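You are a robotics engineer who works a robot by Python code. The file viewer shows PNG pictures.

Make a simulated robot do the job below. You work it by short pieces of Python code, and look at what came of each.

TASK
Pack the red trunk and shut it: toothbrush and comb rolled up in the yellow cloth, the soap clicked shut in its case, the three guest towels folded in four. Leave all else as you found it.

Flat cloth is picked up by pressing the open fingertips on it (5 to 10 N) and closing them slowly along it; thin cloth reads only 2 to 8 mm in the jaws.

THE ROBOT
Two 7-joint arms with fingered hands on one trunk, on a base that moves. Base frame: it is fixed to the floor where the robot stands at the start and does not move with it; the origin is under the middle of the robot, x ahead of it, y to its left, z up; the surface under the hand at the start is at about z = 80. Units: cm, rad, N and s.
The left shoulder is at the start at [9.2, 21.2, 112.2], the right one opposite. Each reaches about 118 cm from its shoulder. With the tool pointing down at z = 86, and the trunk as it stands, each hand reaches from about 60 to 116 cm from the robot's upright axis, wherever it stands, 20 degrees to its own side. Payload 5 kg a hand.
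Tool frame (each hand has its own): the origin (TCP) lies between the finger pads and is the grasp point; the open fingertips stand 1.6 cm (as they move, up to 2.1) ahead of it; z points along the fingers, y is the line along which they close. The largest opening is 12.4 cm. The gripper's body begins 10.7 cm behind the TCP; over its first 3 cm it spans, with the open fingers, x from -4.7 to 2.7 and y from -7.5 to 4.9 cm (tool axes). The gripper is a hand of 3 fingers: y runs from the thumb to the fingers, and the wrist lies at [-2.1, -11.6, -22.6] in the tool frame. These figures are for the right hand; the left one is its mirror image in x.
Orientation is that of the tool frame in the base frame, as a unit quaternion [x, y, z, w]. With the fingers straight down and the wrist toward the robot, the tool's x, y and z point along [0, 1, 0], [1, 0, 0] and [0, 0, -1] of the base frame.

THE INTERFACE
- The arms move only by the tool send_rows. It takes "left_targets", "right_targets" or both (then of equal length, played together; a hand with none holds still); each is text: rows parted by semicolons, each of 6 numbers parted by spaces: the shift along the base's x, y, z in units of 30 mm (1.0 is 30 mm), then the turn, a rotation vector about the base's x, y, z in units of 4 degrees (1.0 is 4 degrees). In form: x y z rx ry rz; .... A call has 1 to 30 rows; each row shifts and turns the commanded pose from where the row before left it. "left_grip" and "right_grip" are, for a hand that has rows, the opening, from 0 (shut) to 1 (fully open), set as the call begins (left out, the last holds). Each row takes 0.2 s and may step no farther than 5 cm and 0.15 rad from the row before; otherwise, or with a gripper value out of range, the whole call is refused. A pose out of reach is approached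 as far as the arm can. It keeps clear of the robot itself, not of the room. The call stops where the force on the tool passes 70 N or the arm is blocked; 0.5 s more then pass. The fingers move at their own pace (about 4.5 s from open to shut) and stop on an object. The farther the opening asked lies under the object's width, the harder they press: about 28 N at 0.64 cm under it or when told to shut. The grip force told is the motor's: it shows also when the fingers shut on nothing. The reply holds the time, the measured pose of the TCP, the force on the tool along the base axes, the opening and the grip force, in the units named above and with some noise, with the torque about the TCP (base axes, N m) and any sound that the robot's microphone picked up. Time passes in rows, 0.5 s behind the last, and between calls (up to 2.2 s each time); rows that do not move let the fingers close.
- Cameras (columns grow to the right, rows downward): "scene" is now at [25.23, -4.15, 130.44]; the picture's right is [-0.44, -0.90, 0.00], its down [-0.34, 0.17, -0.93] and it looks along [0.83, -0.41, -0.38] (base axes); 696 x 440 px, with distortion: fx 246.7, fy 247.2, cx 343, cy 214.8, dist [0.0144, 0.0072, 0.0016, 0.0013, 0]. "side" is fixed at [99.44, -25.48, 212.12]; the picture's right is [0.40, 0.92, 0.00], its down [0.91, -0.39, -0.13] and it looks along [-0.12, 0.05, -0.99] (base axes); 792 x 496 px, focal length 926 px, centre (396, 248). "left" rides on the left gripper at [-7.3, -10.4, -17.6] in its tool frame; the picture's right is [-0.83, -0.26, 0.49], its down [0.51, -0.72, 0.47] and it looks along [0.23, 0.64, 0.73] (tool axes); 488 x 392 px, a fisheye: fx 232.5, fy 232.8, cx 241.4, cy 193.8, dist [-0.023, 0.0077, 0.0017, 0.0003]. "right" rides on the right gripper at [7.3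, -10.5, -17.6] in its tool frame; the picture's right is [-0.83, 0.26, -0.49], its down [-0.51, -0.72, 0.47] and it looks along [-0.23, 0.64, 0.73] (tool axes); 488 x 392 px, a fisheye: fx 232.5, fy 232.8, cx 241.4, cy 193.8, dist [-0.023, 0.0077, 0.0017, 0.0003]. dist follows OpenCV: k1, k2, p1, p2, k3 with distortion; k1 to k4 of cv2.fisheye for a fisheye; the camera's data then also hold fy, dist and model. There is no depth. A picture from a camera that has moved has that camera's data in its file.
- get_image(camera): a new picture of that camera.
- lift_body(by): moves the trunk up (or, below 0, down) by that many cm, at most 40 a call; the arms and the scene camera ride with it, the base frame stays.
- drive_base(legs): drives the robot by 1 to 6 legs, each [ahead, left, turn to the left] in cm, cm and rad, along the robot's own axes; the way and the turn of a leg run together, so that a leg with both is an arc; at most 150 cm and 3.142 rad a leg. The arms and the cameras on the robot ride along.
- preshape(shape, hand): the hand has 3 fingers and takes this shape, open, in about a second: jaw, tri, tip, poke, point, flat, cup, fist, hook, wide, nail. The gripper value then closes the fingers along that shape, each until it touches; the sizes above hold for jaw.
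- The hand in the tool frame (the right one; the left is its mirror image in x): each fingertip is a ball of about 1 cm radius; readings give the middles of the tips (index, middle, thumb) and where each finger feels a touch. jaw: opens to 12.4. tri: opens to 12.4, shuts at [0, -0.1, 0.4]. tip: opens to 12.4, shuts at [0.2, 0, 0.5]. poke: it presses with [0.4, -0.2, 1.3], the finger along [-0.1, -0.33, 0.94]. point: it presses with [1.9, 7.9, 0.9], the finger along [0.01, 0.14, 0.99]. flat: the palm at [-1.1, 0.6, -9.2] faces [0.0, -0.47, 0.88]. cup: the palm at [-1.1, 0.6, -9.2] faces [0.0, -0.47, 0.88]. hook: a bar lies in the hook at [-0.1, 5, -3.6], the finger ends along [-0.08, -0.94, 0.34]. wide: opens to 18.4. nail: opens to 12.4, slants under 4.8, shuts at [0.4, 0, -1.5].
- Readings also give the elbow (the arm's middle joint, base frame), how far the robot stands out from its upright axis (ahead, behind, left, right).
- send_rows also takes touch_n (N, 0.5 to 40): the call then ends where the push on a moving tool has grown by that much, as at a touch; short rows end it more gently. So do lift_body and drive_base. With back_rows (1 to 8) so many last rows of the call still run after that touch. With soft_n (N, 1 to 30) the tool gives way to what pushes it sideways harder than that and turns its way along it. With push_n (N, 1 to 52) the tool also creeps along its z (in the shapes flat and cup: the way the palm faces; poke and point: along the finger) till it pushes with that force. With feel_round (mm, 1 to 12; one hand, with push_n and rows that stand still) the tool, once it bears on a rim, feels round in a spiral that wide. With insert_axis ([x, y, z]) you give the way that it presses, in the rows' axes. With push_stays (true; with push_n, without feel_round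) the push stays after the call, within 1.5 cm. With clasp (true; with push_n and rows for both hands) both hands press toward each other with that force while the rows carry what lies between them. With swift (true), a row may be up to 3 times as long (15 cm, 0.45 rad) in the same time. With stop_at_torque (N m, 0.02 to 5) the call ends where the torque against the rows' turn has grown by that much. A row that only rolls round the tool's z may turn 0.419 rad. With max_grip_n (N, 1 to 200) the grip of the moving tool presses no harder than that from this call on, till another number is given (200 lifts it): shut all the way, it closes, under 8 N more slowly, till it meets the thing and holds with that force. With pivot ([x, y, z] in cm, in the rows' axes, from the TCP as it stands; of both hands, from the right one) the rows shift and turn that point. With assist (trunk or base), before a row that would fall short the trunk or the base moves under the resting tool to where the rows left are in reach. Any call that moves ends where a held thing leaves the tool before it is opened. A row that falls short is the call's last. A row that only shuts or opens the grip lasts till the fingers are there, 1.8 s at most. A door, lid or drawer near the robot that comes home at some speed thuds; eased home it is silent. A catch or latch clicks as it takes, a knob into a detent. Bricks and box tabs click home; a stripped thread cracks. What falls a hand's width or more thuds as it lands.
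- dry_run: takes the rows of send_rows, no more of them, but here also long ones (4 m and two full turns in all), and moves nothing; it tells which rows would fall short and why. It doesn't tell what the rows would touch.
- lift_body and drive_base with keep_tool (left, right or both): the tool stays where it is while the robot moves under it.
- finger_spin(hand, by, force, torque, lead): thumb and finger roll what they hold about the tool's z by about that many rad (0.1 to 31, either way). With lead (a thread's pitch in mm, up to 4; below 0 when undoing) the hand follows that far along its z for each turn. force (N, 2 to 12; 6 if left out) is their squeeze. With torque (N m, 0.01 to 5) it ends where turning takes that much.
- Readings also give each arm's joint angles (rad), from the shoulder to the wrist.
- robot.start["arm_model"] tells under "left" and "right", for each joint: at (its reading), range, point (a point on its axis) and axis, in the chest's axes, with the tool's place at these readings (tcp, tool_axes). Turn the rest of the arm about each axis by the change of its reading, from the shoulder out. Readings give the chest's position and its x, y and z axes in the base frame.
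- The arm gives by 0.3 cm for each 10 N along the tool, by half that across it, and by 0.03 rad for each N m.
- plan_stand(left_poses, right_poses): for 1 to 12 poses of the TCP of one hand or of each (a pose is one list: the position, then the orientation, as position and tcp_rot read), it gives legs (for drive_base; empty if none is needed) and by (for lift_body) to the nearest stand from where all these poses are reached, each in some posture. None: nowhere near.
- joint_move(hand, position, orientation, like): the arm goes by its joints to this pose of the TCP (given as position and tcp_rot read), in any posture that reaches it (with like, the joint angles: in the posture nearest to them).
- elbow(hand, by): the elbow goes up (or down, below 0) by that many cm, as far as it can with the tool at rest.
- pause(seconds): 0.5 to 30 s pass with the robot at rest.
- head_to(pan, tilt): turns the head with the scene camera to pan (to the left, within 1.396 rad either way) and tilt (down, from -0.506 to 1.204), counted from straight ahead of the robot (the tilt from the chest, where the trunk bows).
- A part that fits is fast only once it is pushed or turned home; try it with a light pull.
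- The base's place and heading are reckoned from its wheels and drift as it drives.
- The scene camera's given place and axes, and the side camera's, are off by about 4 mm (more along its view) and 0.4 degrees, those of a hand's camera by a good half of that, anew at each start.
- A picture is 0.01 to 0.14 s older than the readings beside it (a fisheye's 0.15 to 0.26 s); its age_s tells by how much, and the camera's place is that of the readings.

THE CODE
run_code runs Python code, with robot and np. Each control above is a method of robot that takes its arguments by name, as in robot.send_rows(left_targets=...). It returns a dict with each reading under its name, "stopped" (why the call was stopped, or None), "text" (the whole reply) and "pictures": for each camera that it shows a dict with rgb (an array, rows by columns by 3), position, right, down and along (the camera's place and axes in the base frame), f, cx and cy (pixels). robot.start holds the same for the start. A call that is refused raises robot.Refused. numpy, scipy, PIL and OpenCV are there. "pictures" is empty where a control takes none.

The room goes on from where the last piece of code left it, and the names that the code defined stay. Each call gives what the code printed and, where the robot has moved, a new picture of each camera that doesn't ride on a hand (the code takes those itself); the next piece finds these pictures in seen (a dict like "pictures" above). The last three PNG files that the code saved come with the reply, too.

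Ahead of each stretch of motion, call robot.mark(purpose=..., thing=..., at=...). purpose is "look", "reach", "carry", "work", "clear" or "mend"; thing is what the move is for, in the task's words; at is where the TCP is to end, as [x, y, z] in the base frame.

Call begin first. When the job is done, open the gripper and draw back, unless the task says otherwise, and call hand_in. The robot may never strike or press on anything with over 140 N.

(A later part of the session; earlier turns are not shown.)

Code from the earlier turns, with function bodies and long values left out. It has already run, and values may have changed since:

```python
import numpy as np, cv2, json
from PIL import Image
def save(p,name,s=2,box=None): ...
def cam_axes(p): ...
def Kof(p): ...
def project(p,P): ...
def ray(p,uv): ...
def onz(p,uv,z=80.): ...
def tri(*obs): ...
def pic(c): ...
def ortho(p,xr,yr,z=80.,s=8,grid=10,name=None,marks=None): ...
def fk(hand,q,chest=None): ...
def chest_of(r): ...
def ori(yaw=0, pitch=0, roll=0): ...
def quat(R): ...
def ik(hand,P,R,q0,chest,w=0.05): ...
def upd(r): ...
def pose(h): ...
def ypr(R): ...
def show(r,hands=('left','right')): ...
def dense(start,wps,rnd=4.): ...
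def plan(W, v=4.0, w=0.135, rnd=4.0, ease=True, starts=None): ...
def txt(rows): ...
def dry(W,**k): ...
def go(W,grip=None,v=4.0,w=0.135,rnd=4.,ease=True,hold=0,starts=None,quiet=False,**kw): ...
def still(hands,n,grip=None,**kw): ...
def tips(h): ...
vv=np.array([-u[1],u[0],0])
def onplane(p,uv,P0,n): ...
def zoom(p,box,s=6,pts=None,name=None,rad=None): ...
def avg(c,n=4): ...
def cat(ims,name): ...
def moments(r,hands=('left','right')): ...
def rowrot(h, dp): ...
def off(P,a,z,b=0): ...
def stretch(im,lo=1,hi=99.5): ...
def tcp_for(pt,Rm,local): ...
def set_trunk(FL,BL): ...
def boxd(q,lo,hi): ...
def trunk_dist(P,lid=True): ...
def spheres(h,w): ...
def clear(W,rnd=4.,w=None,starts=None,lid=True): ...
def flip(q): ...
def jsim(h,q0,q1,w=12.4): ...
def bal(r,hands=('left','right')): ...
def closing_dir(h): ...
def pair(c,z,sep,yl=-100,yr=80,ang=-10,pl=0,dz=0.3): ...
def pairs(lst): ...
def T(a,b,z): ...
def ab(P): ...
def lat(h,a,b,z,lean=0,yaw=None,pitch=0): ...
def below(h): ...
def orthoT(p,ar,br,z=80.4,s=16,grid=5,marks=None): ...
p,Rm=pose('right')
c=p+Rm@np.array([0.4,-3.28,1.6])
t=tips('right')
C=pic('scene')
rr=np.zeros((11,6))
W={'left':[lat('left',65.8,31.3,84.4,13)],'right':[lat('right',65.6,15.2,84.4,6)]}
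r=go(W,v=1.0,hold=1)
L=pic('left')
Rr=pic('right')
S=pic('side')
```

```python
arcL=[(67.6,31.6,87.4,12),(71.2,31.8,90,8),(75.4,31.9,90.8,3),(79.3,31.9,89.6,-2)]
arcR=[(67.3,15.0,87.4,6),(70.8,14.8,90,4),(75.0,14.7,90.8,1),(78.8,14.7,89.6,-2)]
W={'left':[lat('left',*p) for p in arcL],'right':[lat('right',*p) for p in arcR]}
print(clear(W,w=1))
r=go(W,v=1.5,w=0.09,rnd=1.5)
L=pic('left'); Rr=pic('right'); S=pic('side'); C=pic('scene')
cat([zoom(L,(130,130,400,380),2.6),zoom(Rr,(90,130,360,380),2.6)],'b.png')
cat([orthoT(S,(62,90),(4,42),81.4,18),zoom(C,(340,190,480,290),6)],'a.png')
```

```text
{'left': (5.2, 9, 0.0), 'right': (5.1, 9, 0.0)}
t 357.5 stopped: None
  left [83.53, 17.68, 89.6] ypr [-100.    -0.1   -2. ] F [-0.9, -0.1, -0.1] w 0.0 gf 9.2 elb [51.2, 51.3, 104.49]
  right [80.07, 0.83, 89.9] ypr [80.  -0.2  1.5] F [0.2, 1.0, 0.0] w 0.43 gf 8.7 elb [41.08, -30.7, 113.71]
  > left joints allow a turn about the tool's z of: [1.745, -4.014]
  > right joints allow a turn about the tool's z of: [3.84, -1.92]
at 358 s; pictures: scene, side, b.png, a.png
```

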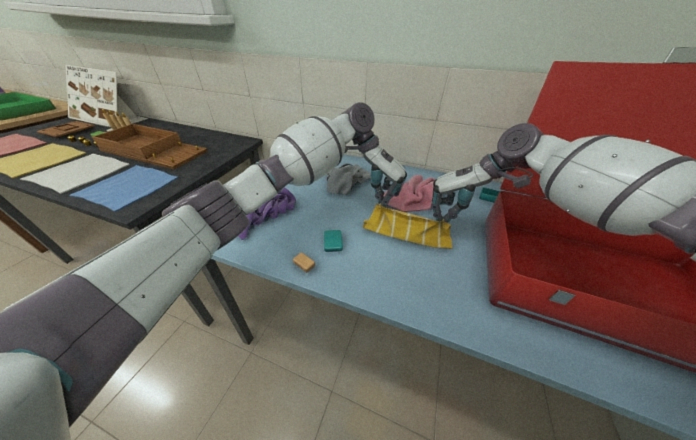

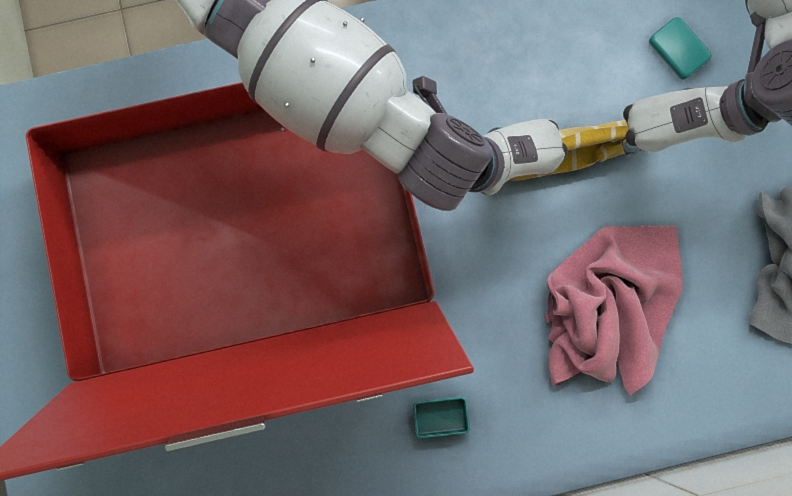

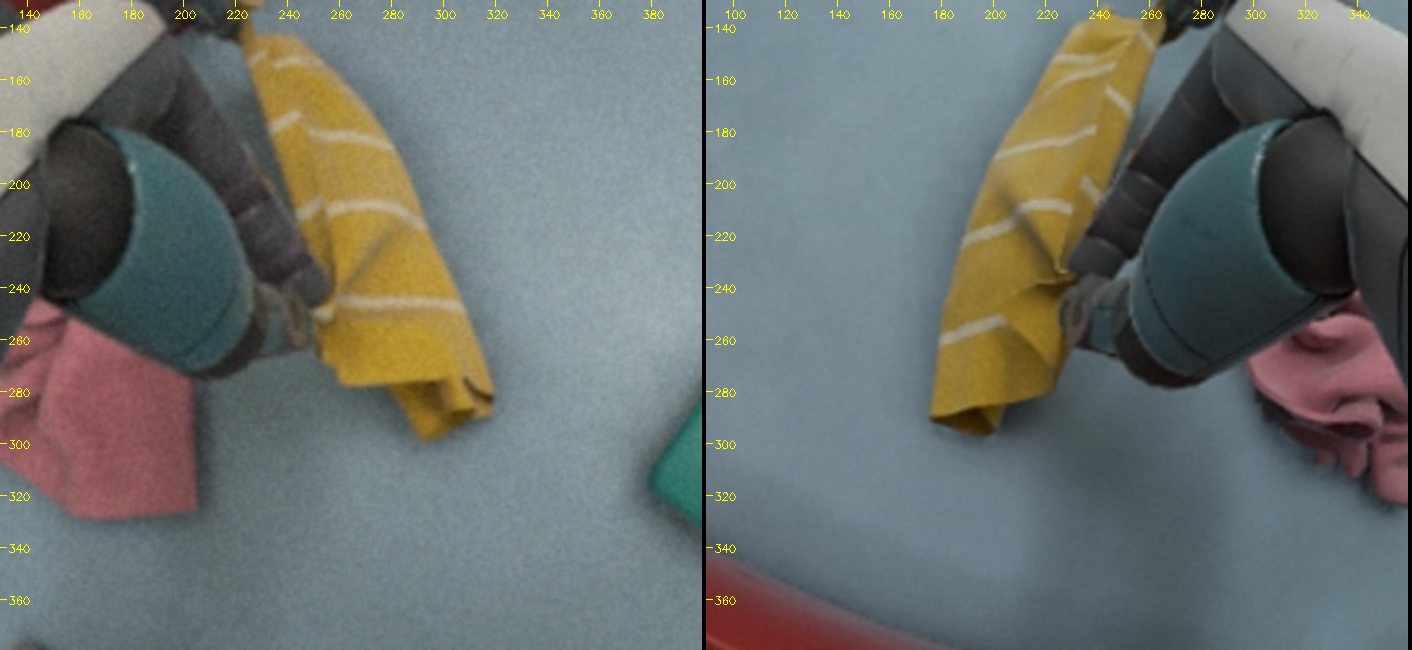

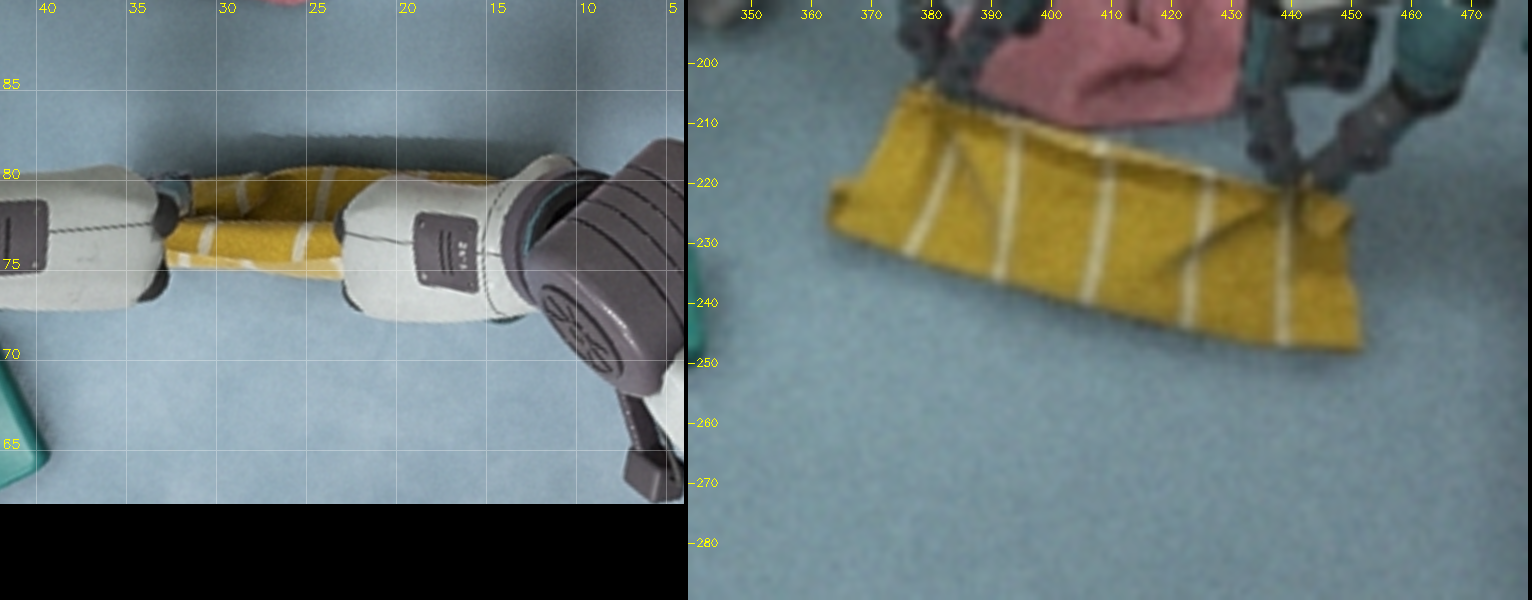

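```python
arcL=[(82.2,31.9,87.0,-6),(83.3,31.9,84.2,-10),(83.2,31.9,82.2,-12)]
arcR=[(81.8,14.7,87.0,-4),(83.0,14.7,84.2,-7),(82.9,14.7,82.2,-9)]
W={'left':[lat('left',*p) for p in arcL],'right':[lat('right',*p) for p in arcR]}
print(clear(W,w=1,rnd=1.5))
r=go(W,v=1.3,w=0.09,rnd=1.5)
L=pic('left'); Rr=pic('right'); S=pic('side'); C=pic('scene')
cat([zoom(L,(130,130,400,380),2.6),zoom(Rr,(90,130,360,380),2.6)],'b.png')
cat([orthoT(S,(62,90),(4,42),81.4,18),zoom(C,(340,190,480,290),6)],'a.png')
```

```text
{'left': (3.1, 9, 3.0), 'right': (3.4, 9, 3.0)}
t 359.9 stopped: None
  left [87.52, 16.97, 82.24] ypr [-100.1    0.   -12.1] F [-0.7, -0.6, 0.0] w 0.0 gf 8.9 elb [53.89, 39.91, 106.8]
  right [84.22, 0.11, 82.49] ypr [80.   0.2  9.3] F [0.4, 0.5, -0.2] w 0.43 gf 8.6 elb [45.09, -22.21, 110.29]
  > left joints allow a turn about the tool's z of: [0.0, -3.491]
  > right joints allow a turn about the tool's z of: [3.491, -0.349]
at 360 s; pictures: scene, side, b.png, a.png
```

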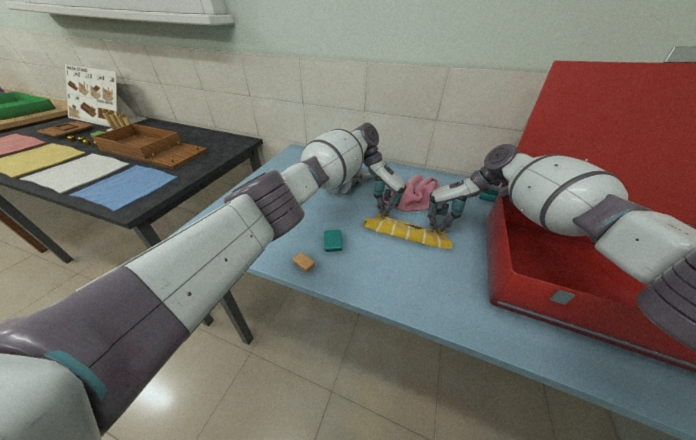

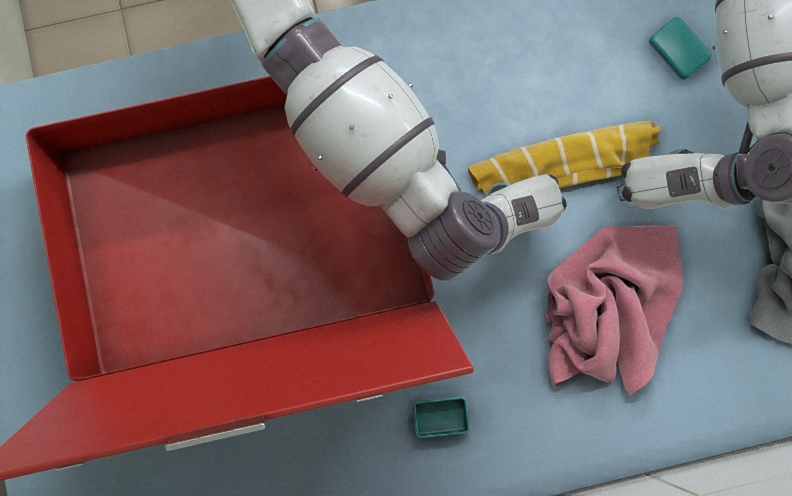

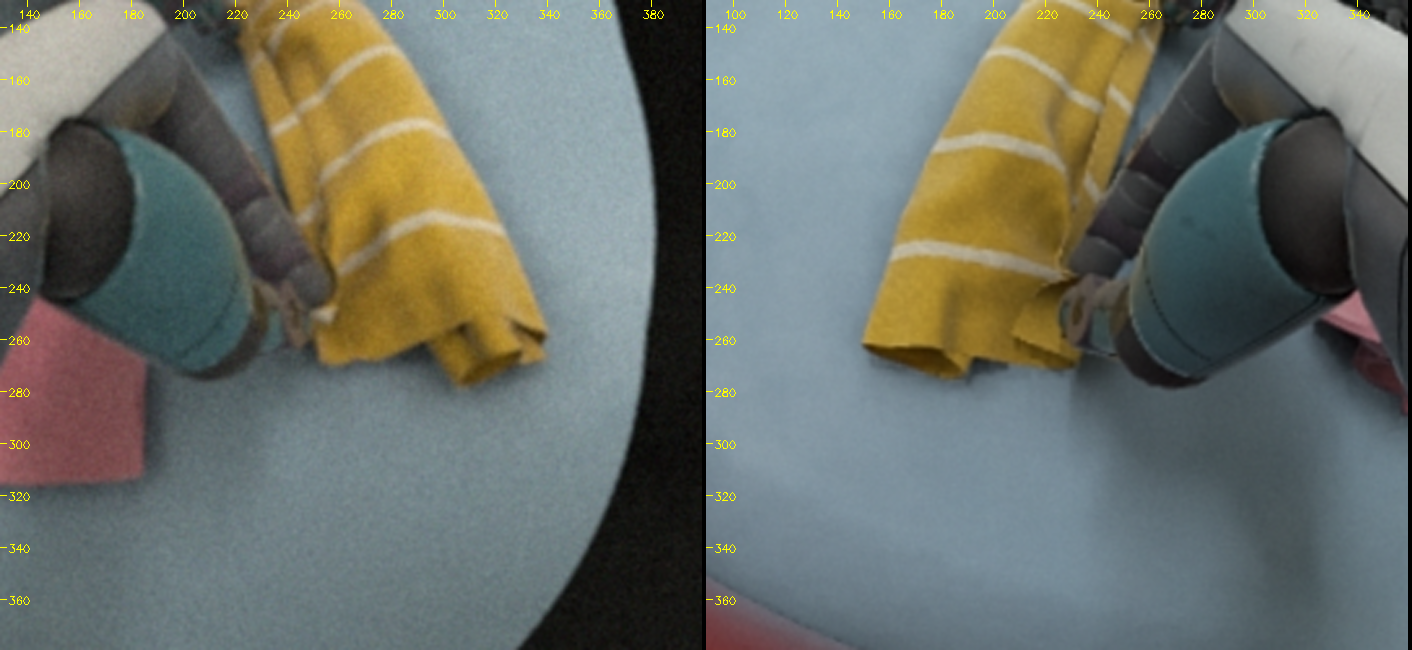

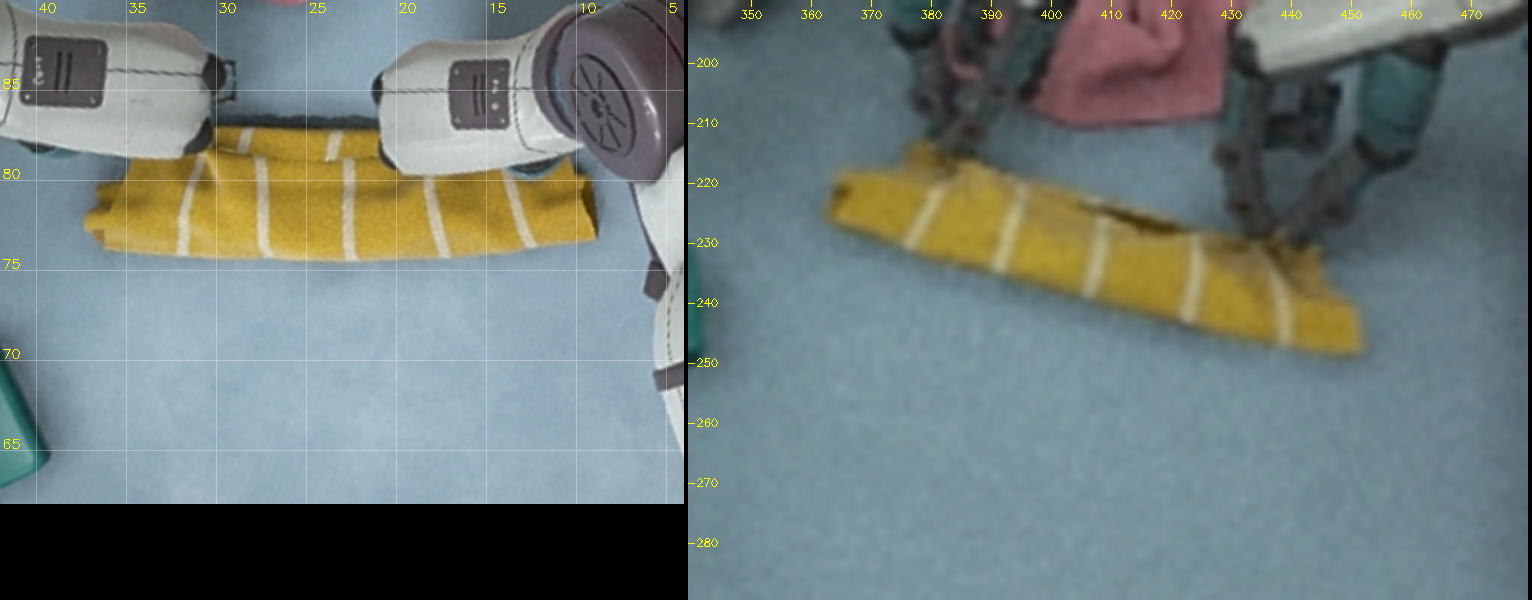

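```python
robot.mark(purpose='clear',thing='yellow cloth',at=list(T(84,44,95)))
r=still(('left','right'),4,grip={'left':3.0,'right':3.0})
W={'left':[lat('left',84.6,32.2,85.5,-8),(T(84,38,91),ori(-90)),(T(82,50,96),ori(-70))],
   'right':[lat('right',84.3,14.7,85.5,-6),(T(82.5,17,91),ori(55)),(T(79,23,91),ori(-10,4))]}
print(clear(W,w=3,rnd=2)); dry(W)
```

```text
t 362.1 stopped: None
  left [87.54, 16.94, 82.22] ypr [-100.1    0.   -12. ] F [-0.5, 0.0, 0.0] w 2.75 gf 0.0 elb [53.89, 39.91, 106.8]
  right [84.24, 0.05, 82.49] ypr [80.   0.1  9.2] F [0.4, 0.0, -0.1] w 3.1 gf 0.2 elb [45.09, -22.21, 110.29]
  > left_mean force: [-0.52, -0.23, -0.01]
  > right_mean force: [0.47, 0.09, -0.12]
  > left joints allow a turn about the tool's z of: [0.0, -3.491]
  > right joints allow a turn about the tool's z of: [3.491, -0.349]
{'left': (3.1, 9, 0.0), 'right': (3.4, 9, 0.0)}
15 rows: every row is in reach
left fingertips at the last pose, as now bent (base frame): [[90.2, 32.6, 95.4], [90.5, 35.9, 101.7], [88.5, 37.4, 95.6]]
right fingertips at the last pose, as now bent (base frame): [[84.3, 8.7, 90.7], [80.8, 7.8, 96.7], [79.3, 9.3, 90.4]]
at 362 s; pictures: scene, side
```

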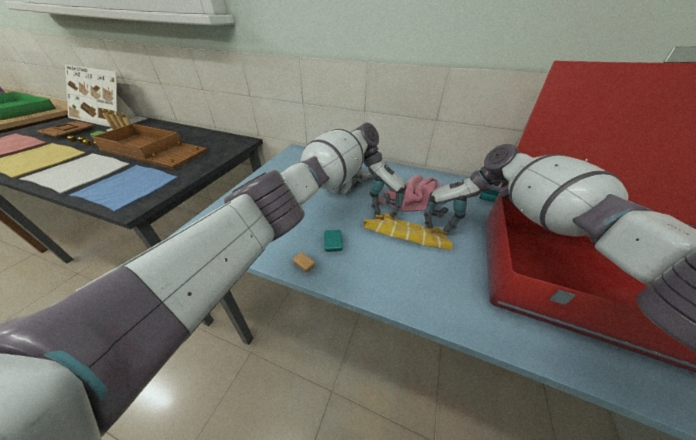

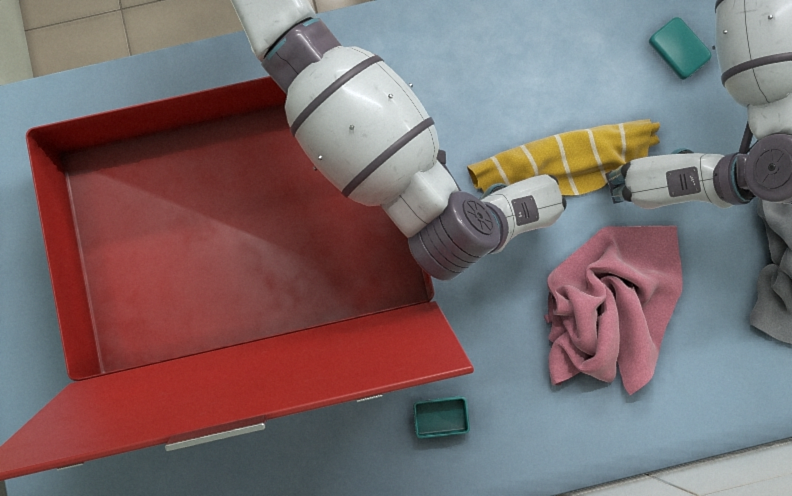

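```python
r=go(W,v=2.5,rnd=2)
r=show(robot.preshape(shape='jaw',hand='right'),('right',))
Rr=pic('right'); S=pic('side'); C=pic('scene'); L=pic('left')
cat([orthoT(S,(66,92),(4,42),81.4,18),orthoT(Rr,(66,92),(4,42),81.4,18)],'a.png')
cat([cv2.resize(L['rgb'],None,fx=1.7,fy=1.7),cv2.resize(Rr['rgb'],None,fx=1.7,fy=1.7)],'b.png')
```

```text
t 365.9 stopped: None
  left [89.42, 34.97, 95.98] ypr [-69.9   0.3  -0.3] F [-0.5, -0.3, 0.2] w 2.75 gf 0.1 elb [47.41, 62.31, 108.0]
  right [81.83, 8.92, 91.03] ypr [-9.7  4.3  0.1] F [0.0, 0.7, -0.2] w 3.1 gf 0.0 elb [43.88, -27.21, 119.81]
  > left joints allow a turn about the tool's z of: [1.222, -3.84]
  > right joints allow a turn about the tool's z of: [2.094, -3.665]
t 366.8 stopped: None
  right [81.81, 8.94, 91.02] ypr [-9.7  4.3 -0. ] F [0.2, 0.7, 0.0] w 11.48 gf 0.1 elb [43.9, -27.1, 119.78]
at 367 s; pictures: scene, side, a.png, b.png
```

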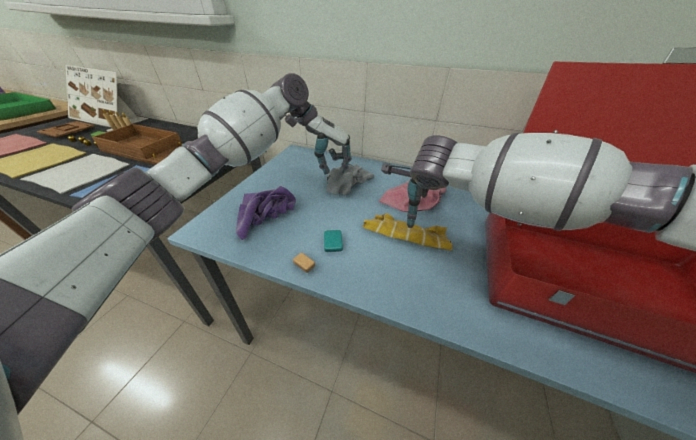

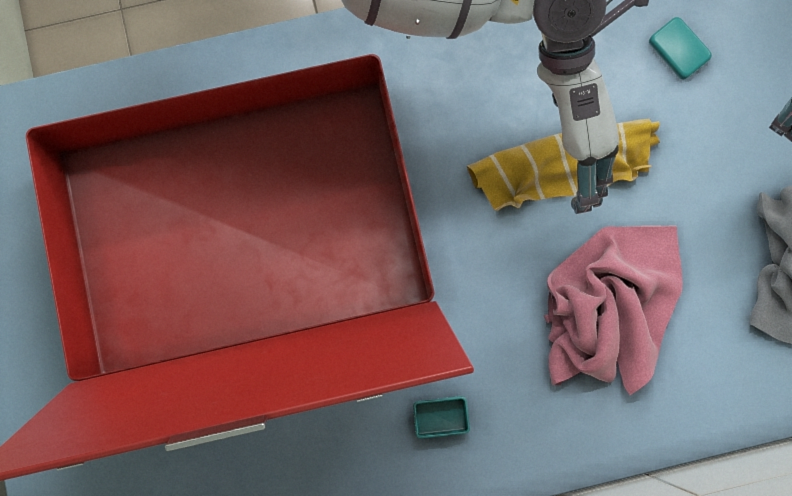

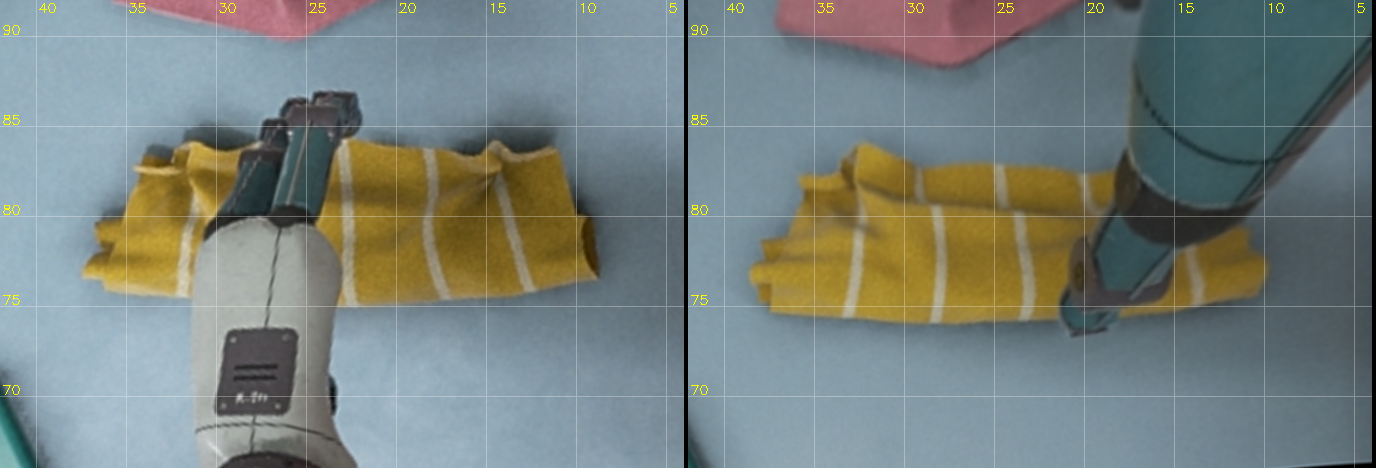

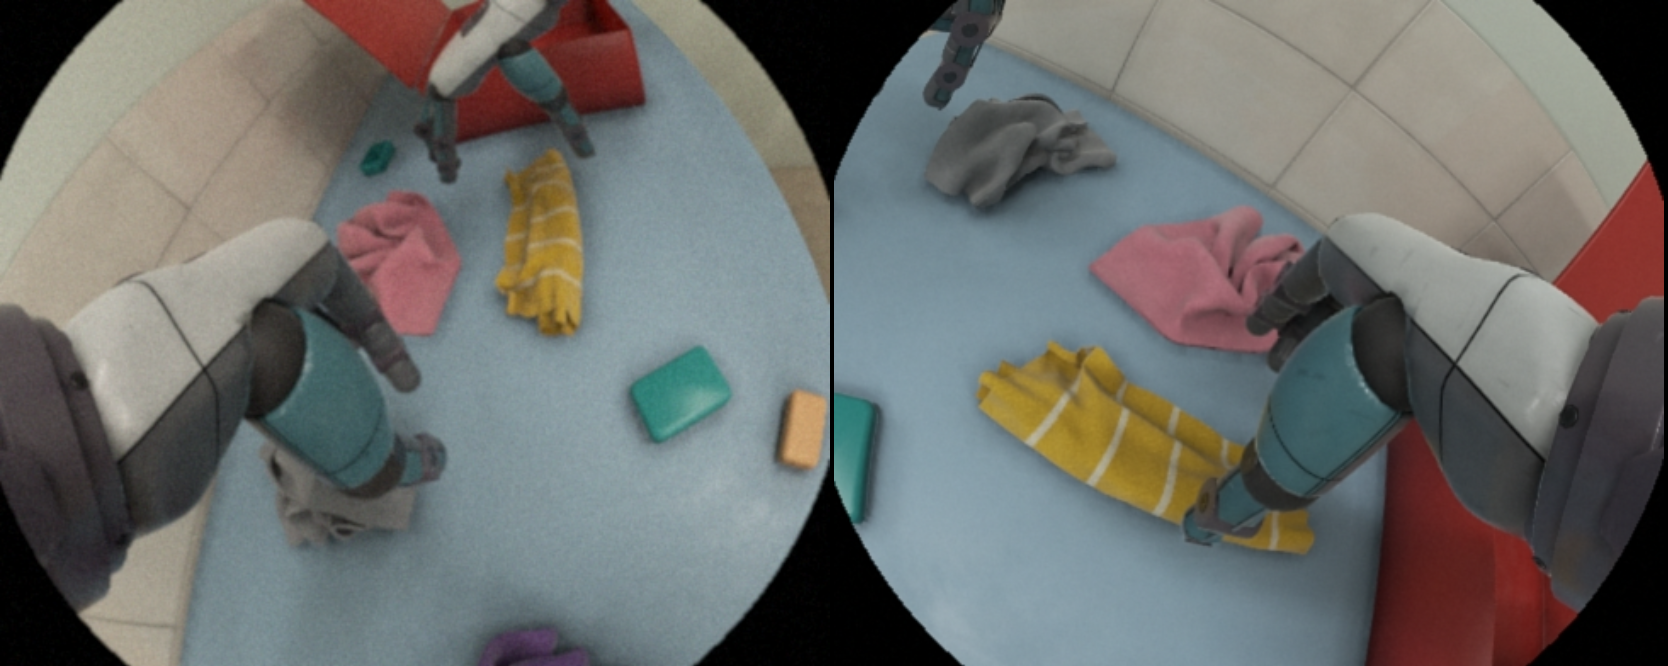

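```python
robot.mark(purpose='reach',thing='yellow cloth roll',at=list(T(77.7,23.4,82)))
W={'right':[(T(77.8,23.4,85),ori(-10,3)),(T(77.7,23.4,82.05),ori(-10,3))]}
r=go(W,grip={'right':7.8},v=1.2,rnd=1,touch_n=5)
Rr=pic('right'); a=zoom(Rr,(100,130,360,360),3)
r=still(('right',),16,grip={'right':0},max_grip_n=7.5)
Rr=pic('right'); L=pic('left'); S=pic('side')
cat([a,zoom(Rr,(100,130,360,360),3)],'b.png')
cat([zoom(L,(260,60,380,220),5),orthoT(S,(66,92),(4,42),81.4,18)],'a.png')
```

```text
t 371.5 stopped: None
  right [80.58, 9.49, 82.03] ypr [-10.2   3.1   0.1] F [0.2, 0.8, -0.2] w 7.8 gf 0.0 elb [44.1, -26.19, 114.92]
  > right joints allow a turn about the tool's z of: [2.094, -3.665]
t 377.6 stopped: None
  right [80.64, 9.57, 82.51] ypr [-10.2   2.9   0.1] F [1.8, 0.7, 8.2] w 0.0 gf 5.2 elb [44.11, -26.19, 115.1]
  > left_mean force: [-0.41, -0.51, 0.02]
  > right_mean force: [0.33, 0.7, 3.82]
  > right_touch: [[0.83, -0.52, 1.1], [-1.6, -0.22, 1.13], -]
  > right joints allow a turn about the tool's z of: [2.094, -3.665]
at 378 s; pictures: scene, side, b.png, a.png
```

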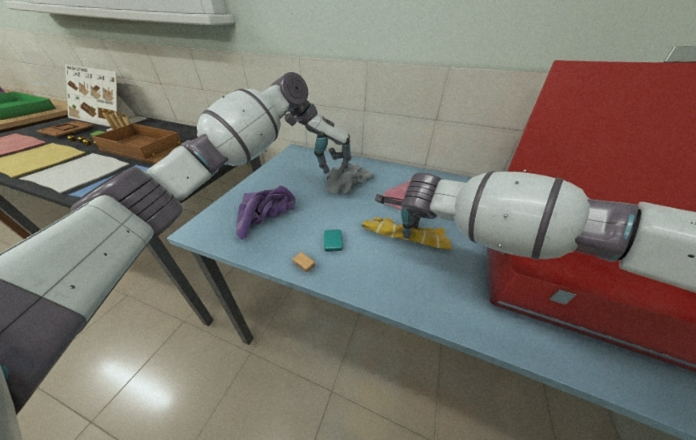

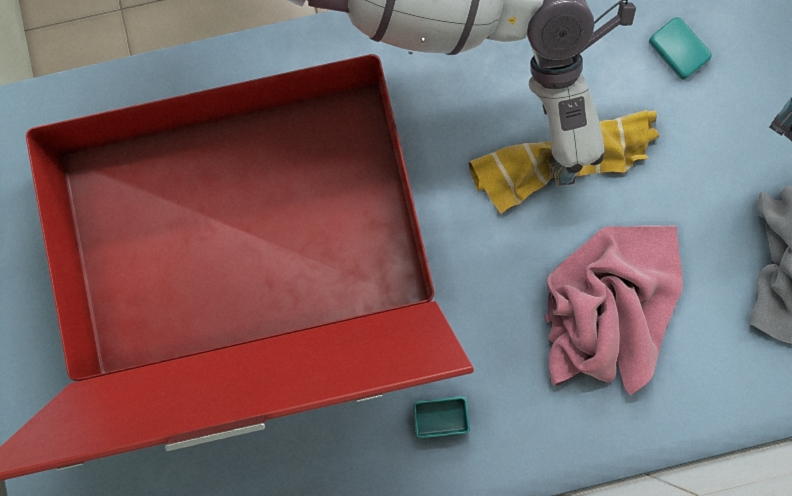

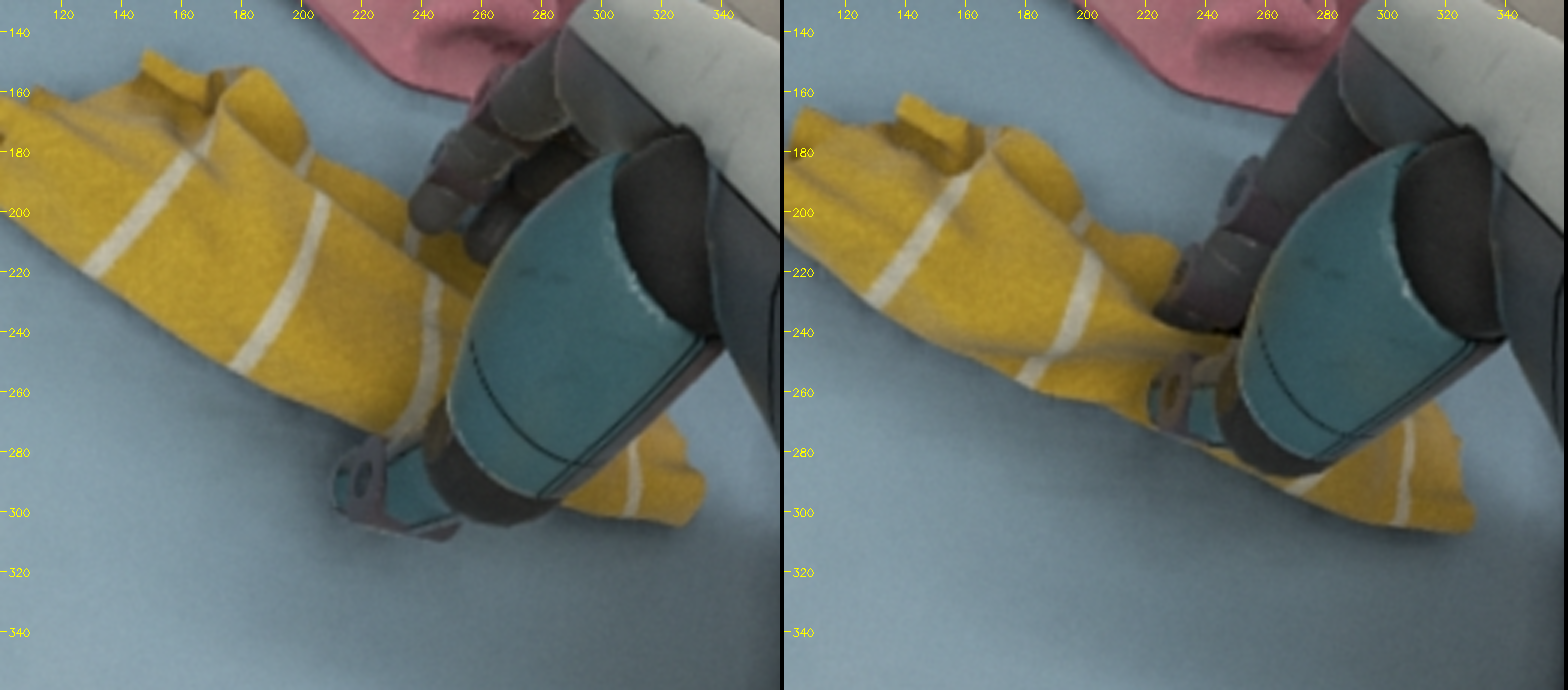

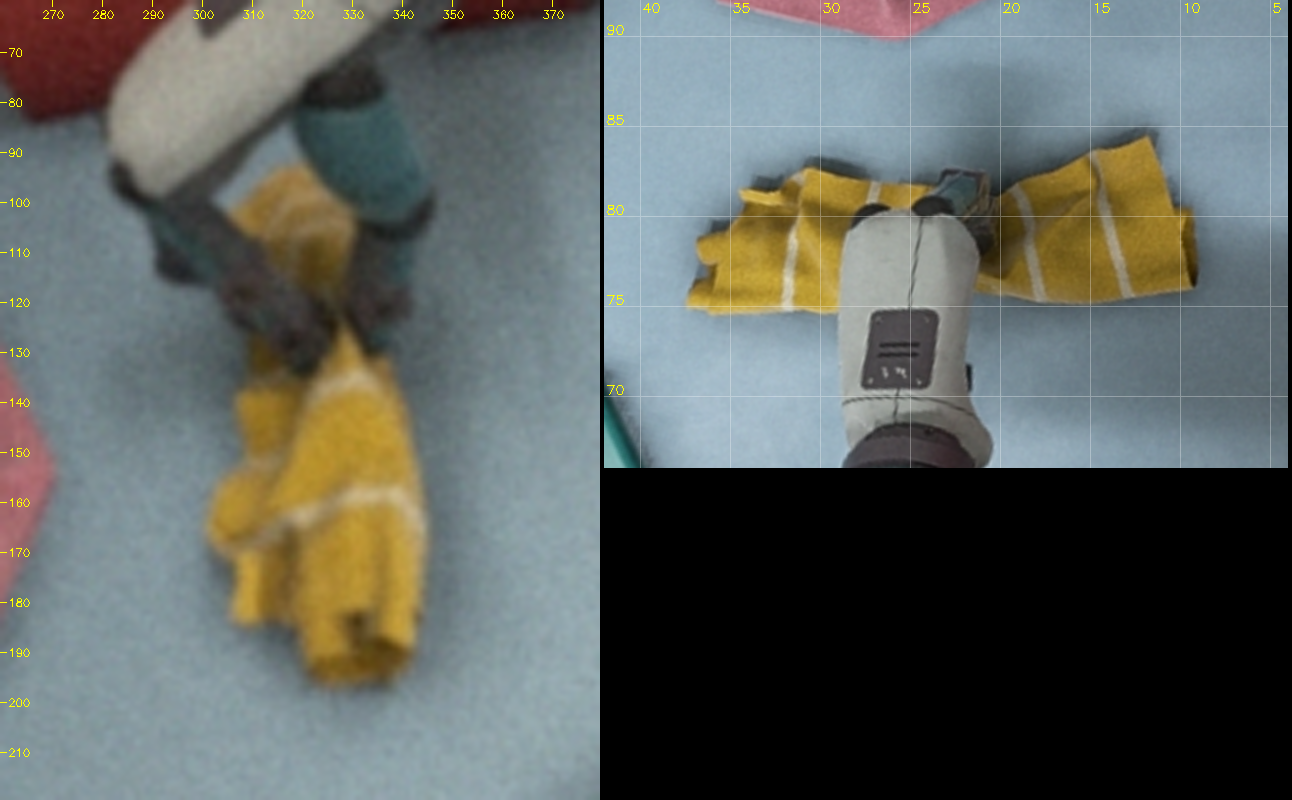

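```python
robot.mark(purpose='carry',thing='yellow cloth roll',at=list(T(78,-36,83)))
r=still(('right',),2,grip={'right':0},max_grip_n=20)
W={'right':[(T(77.7,23.4,86.5),ori(-10,3))]}
r=go(W,v=0.9,hold=1)
Rr=pic('right'); L=pic('left'); S=pic('side'); C=pic('scene')
cat([zoom(Rr,(80,130,380,360),2.5),zoom(C,(340,190,480,290),6)],'b.png')
cat([zoom(L,(260,60,380,220),5),orthoT(S,(66,92),(4,42),84,18)],'a.png')
```

```text
t 378.4 stopped: None
  right [80.63, 9.57, 82.51] ypr [-10.2   2.9   0.1] F [1.5, 0.9, 8.1] w 0.0 gf 5.6 elb [44.11, -26.19, 115.1]
  > left_mean force: [-0.41, -0.49, 0.04]
  > right_mean force: [1.61, 0.78, 8.15]
  > right_touch: [[0.77, -0.51, 1.07], [-1.6, -0.24, 1.06], -]
  > right joints allow a turn about the tool's z of: [2.094, -3.665]
t 380.5 stopped: None
  right [80.55, 9.5, 86.04] ypr [-10.2   2.8  -0.1] F [0.1, 0.6, -0.4] w 0.0 gf 19.1 elb [44.09, -26.71, 117.21]
  > right joints allow a turn about the tool's z of: [2.094, -3.665]
at 381 s; pictures: scene, side, b.png, a.png
```

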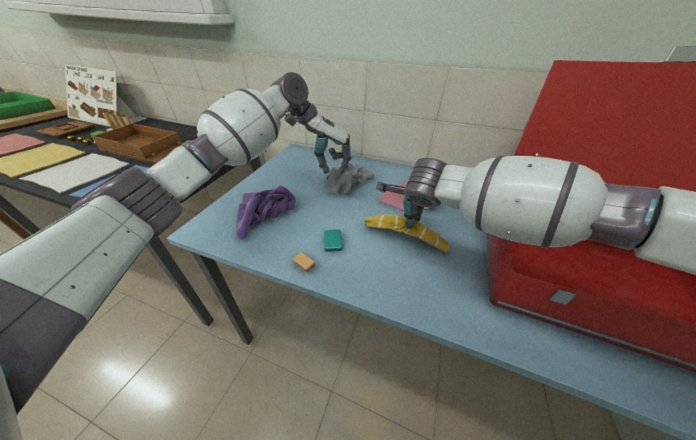

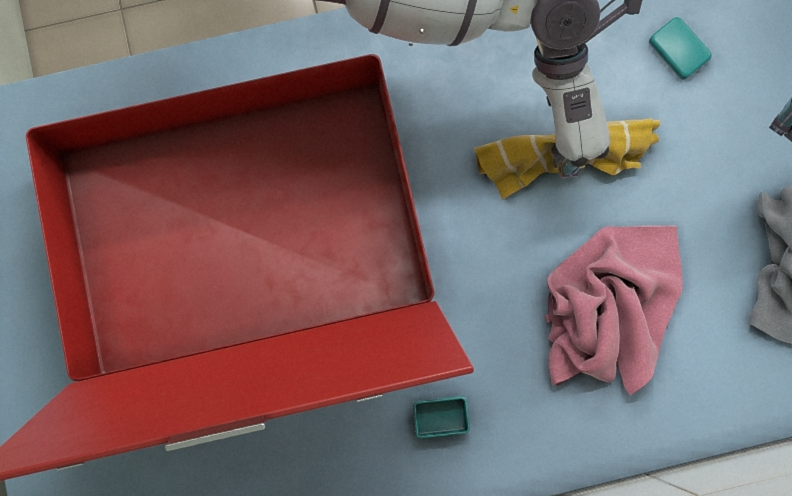

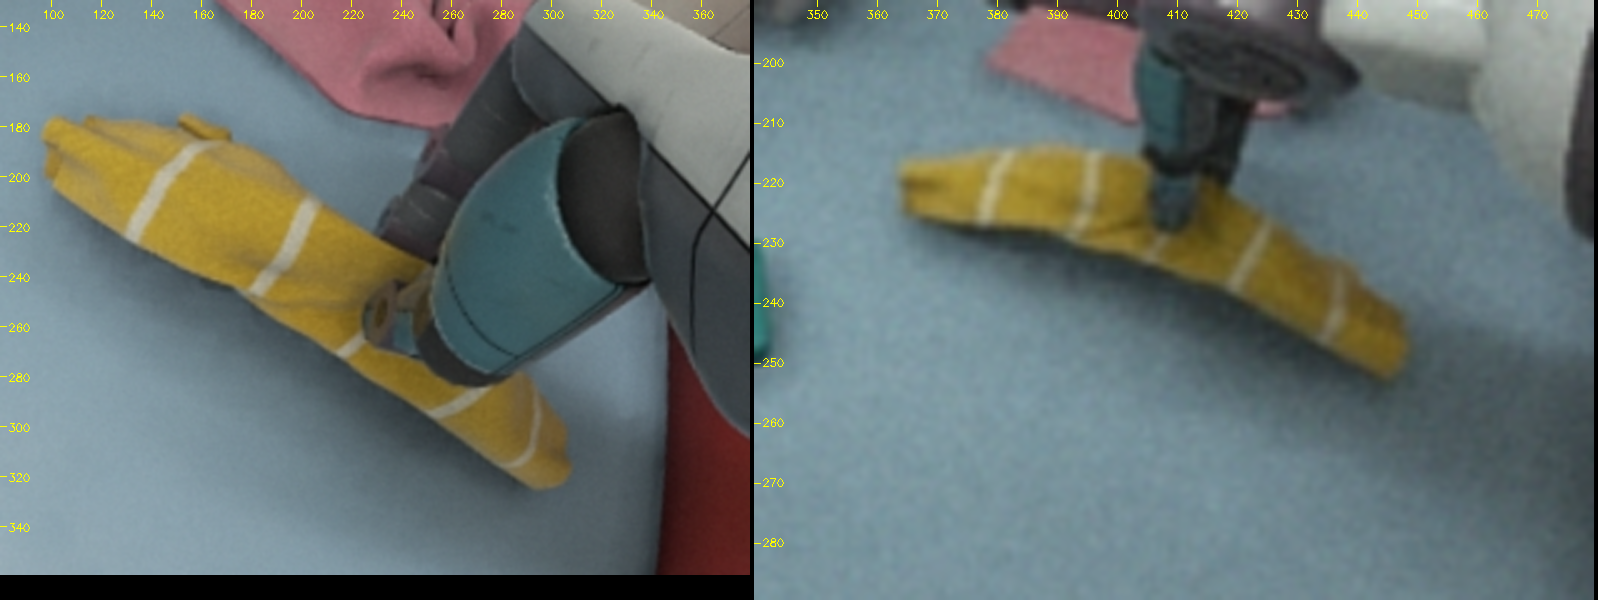

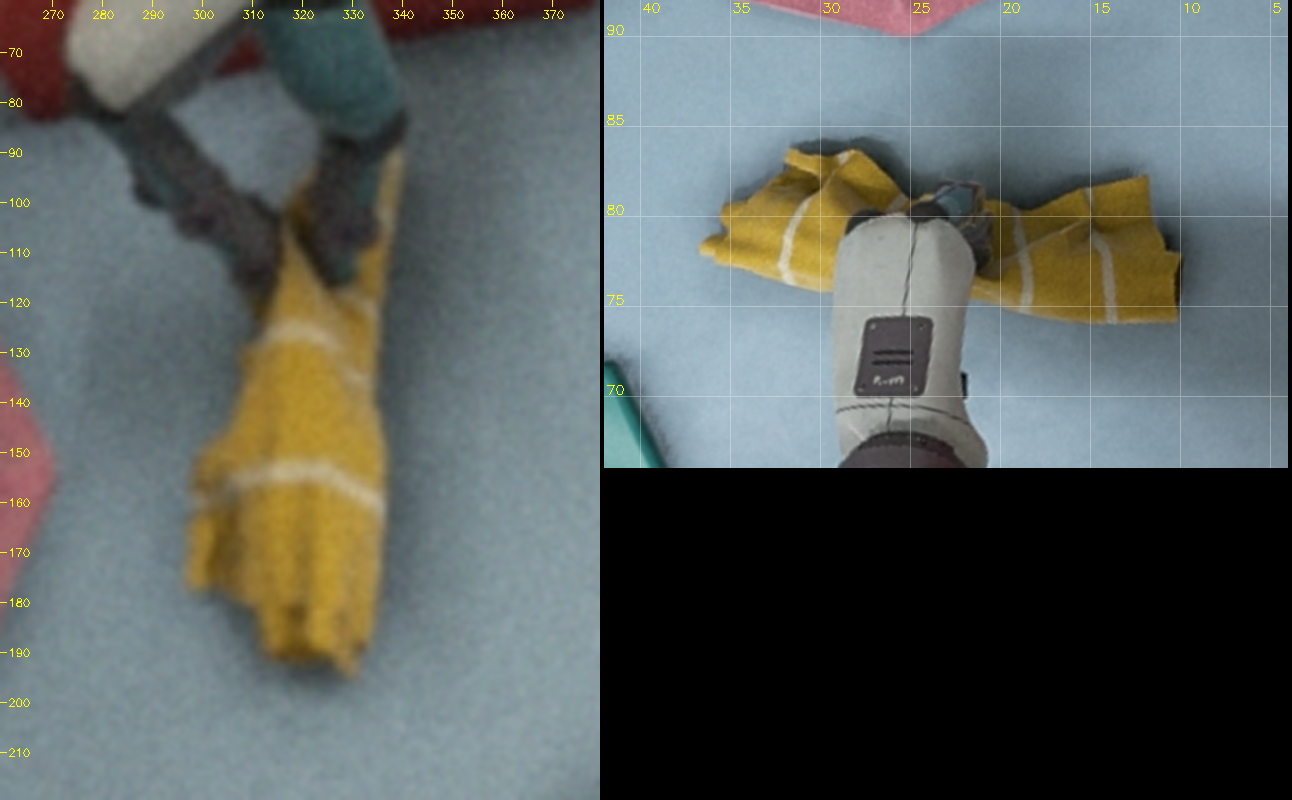

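```python
W={'right':[(T(77.7,23.4,91),ori(-10,3))]}
r=go(W,v=1.1,hold=1)
Rr=pic('right'); L=pic('left'); S=pic('side'); C=pic('scene')
cat([zoom(Rr,(80,130,380,360),2.5),zoom(C,(340,170,480,270),6)],'b.png')
cat([zoom(L,(260,40,380,200),5),orthoT(S,(66,92),(4,42),88,18)],'a.png')
for yaw,b0,b1 in ((-100,-28,-37),):
    W={'right':[(T(77.7,22,101),ori(-12,3)),(T(77.7,-5,102),ori(-50,3)),(T(78,b0+2,101),ori(yaw,3)),(T(78,b0,88),ori(yaw,0)),(T(78,b1,83),ori(yaw,-10))]}
    print(clear(W,w=1)); dry(W)
```

```text
t 383.6 stopped: None
  right [80.54, 9.56, 91.02] ypr [-9.7  3.   0. ] F [0.1, 0.6, -0.4] w 0.0 gf 20.1 elb [43.89, -27.2, 119.71]
  > right joints allow a turn about the tool's z of: [2.094, -3.665]
{'right': (3.7, 8, 5.0)}
23 rows: every row is in reach
right fingertips at the last pose, as now bent (base frame): [[70.9, -50.2, 82.6], [68.9, -49.7, 82.6], [70.3, -48.5, 82.9]]
at 384 s; pictures: scene, side, b.png, a.png
```

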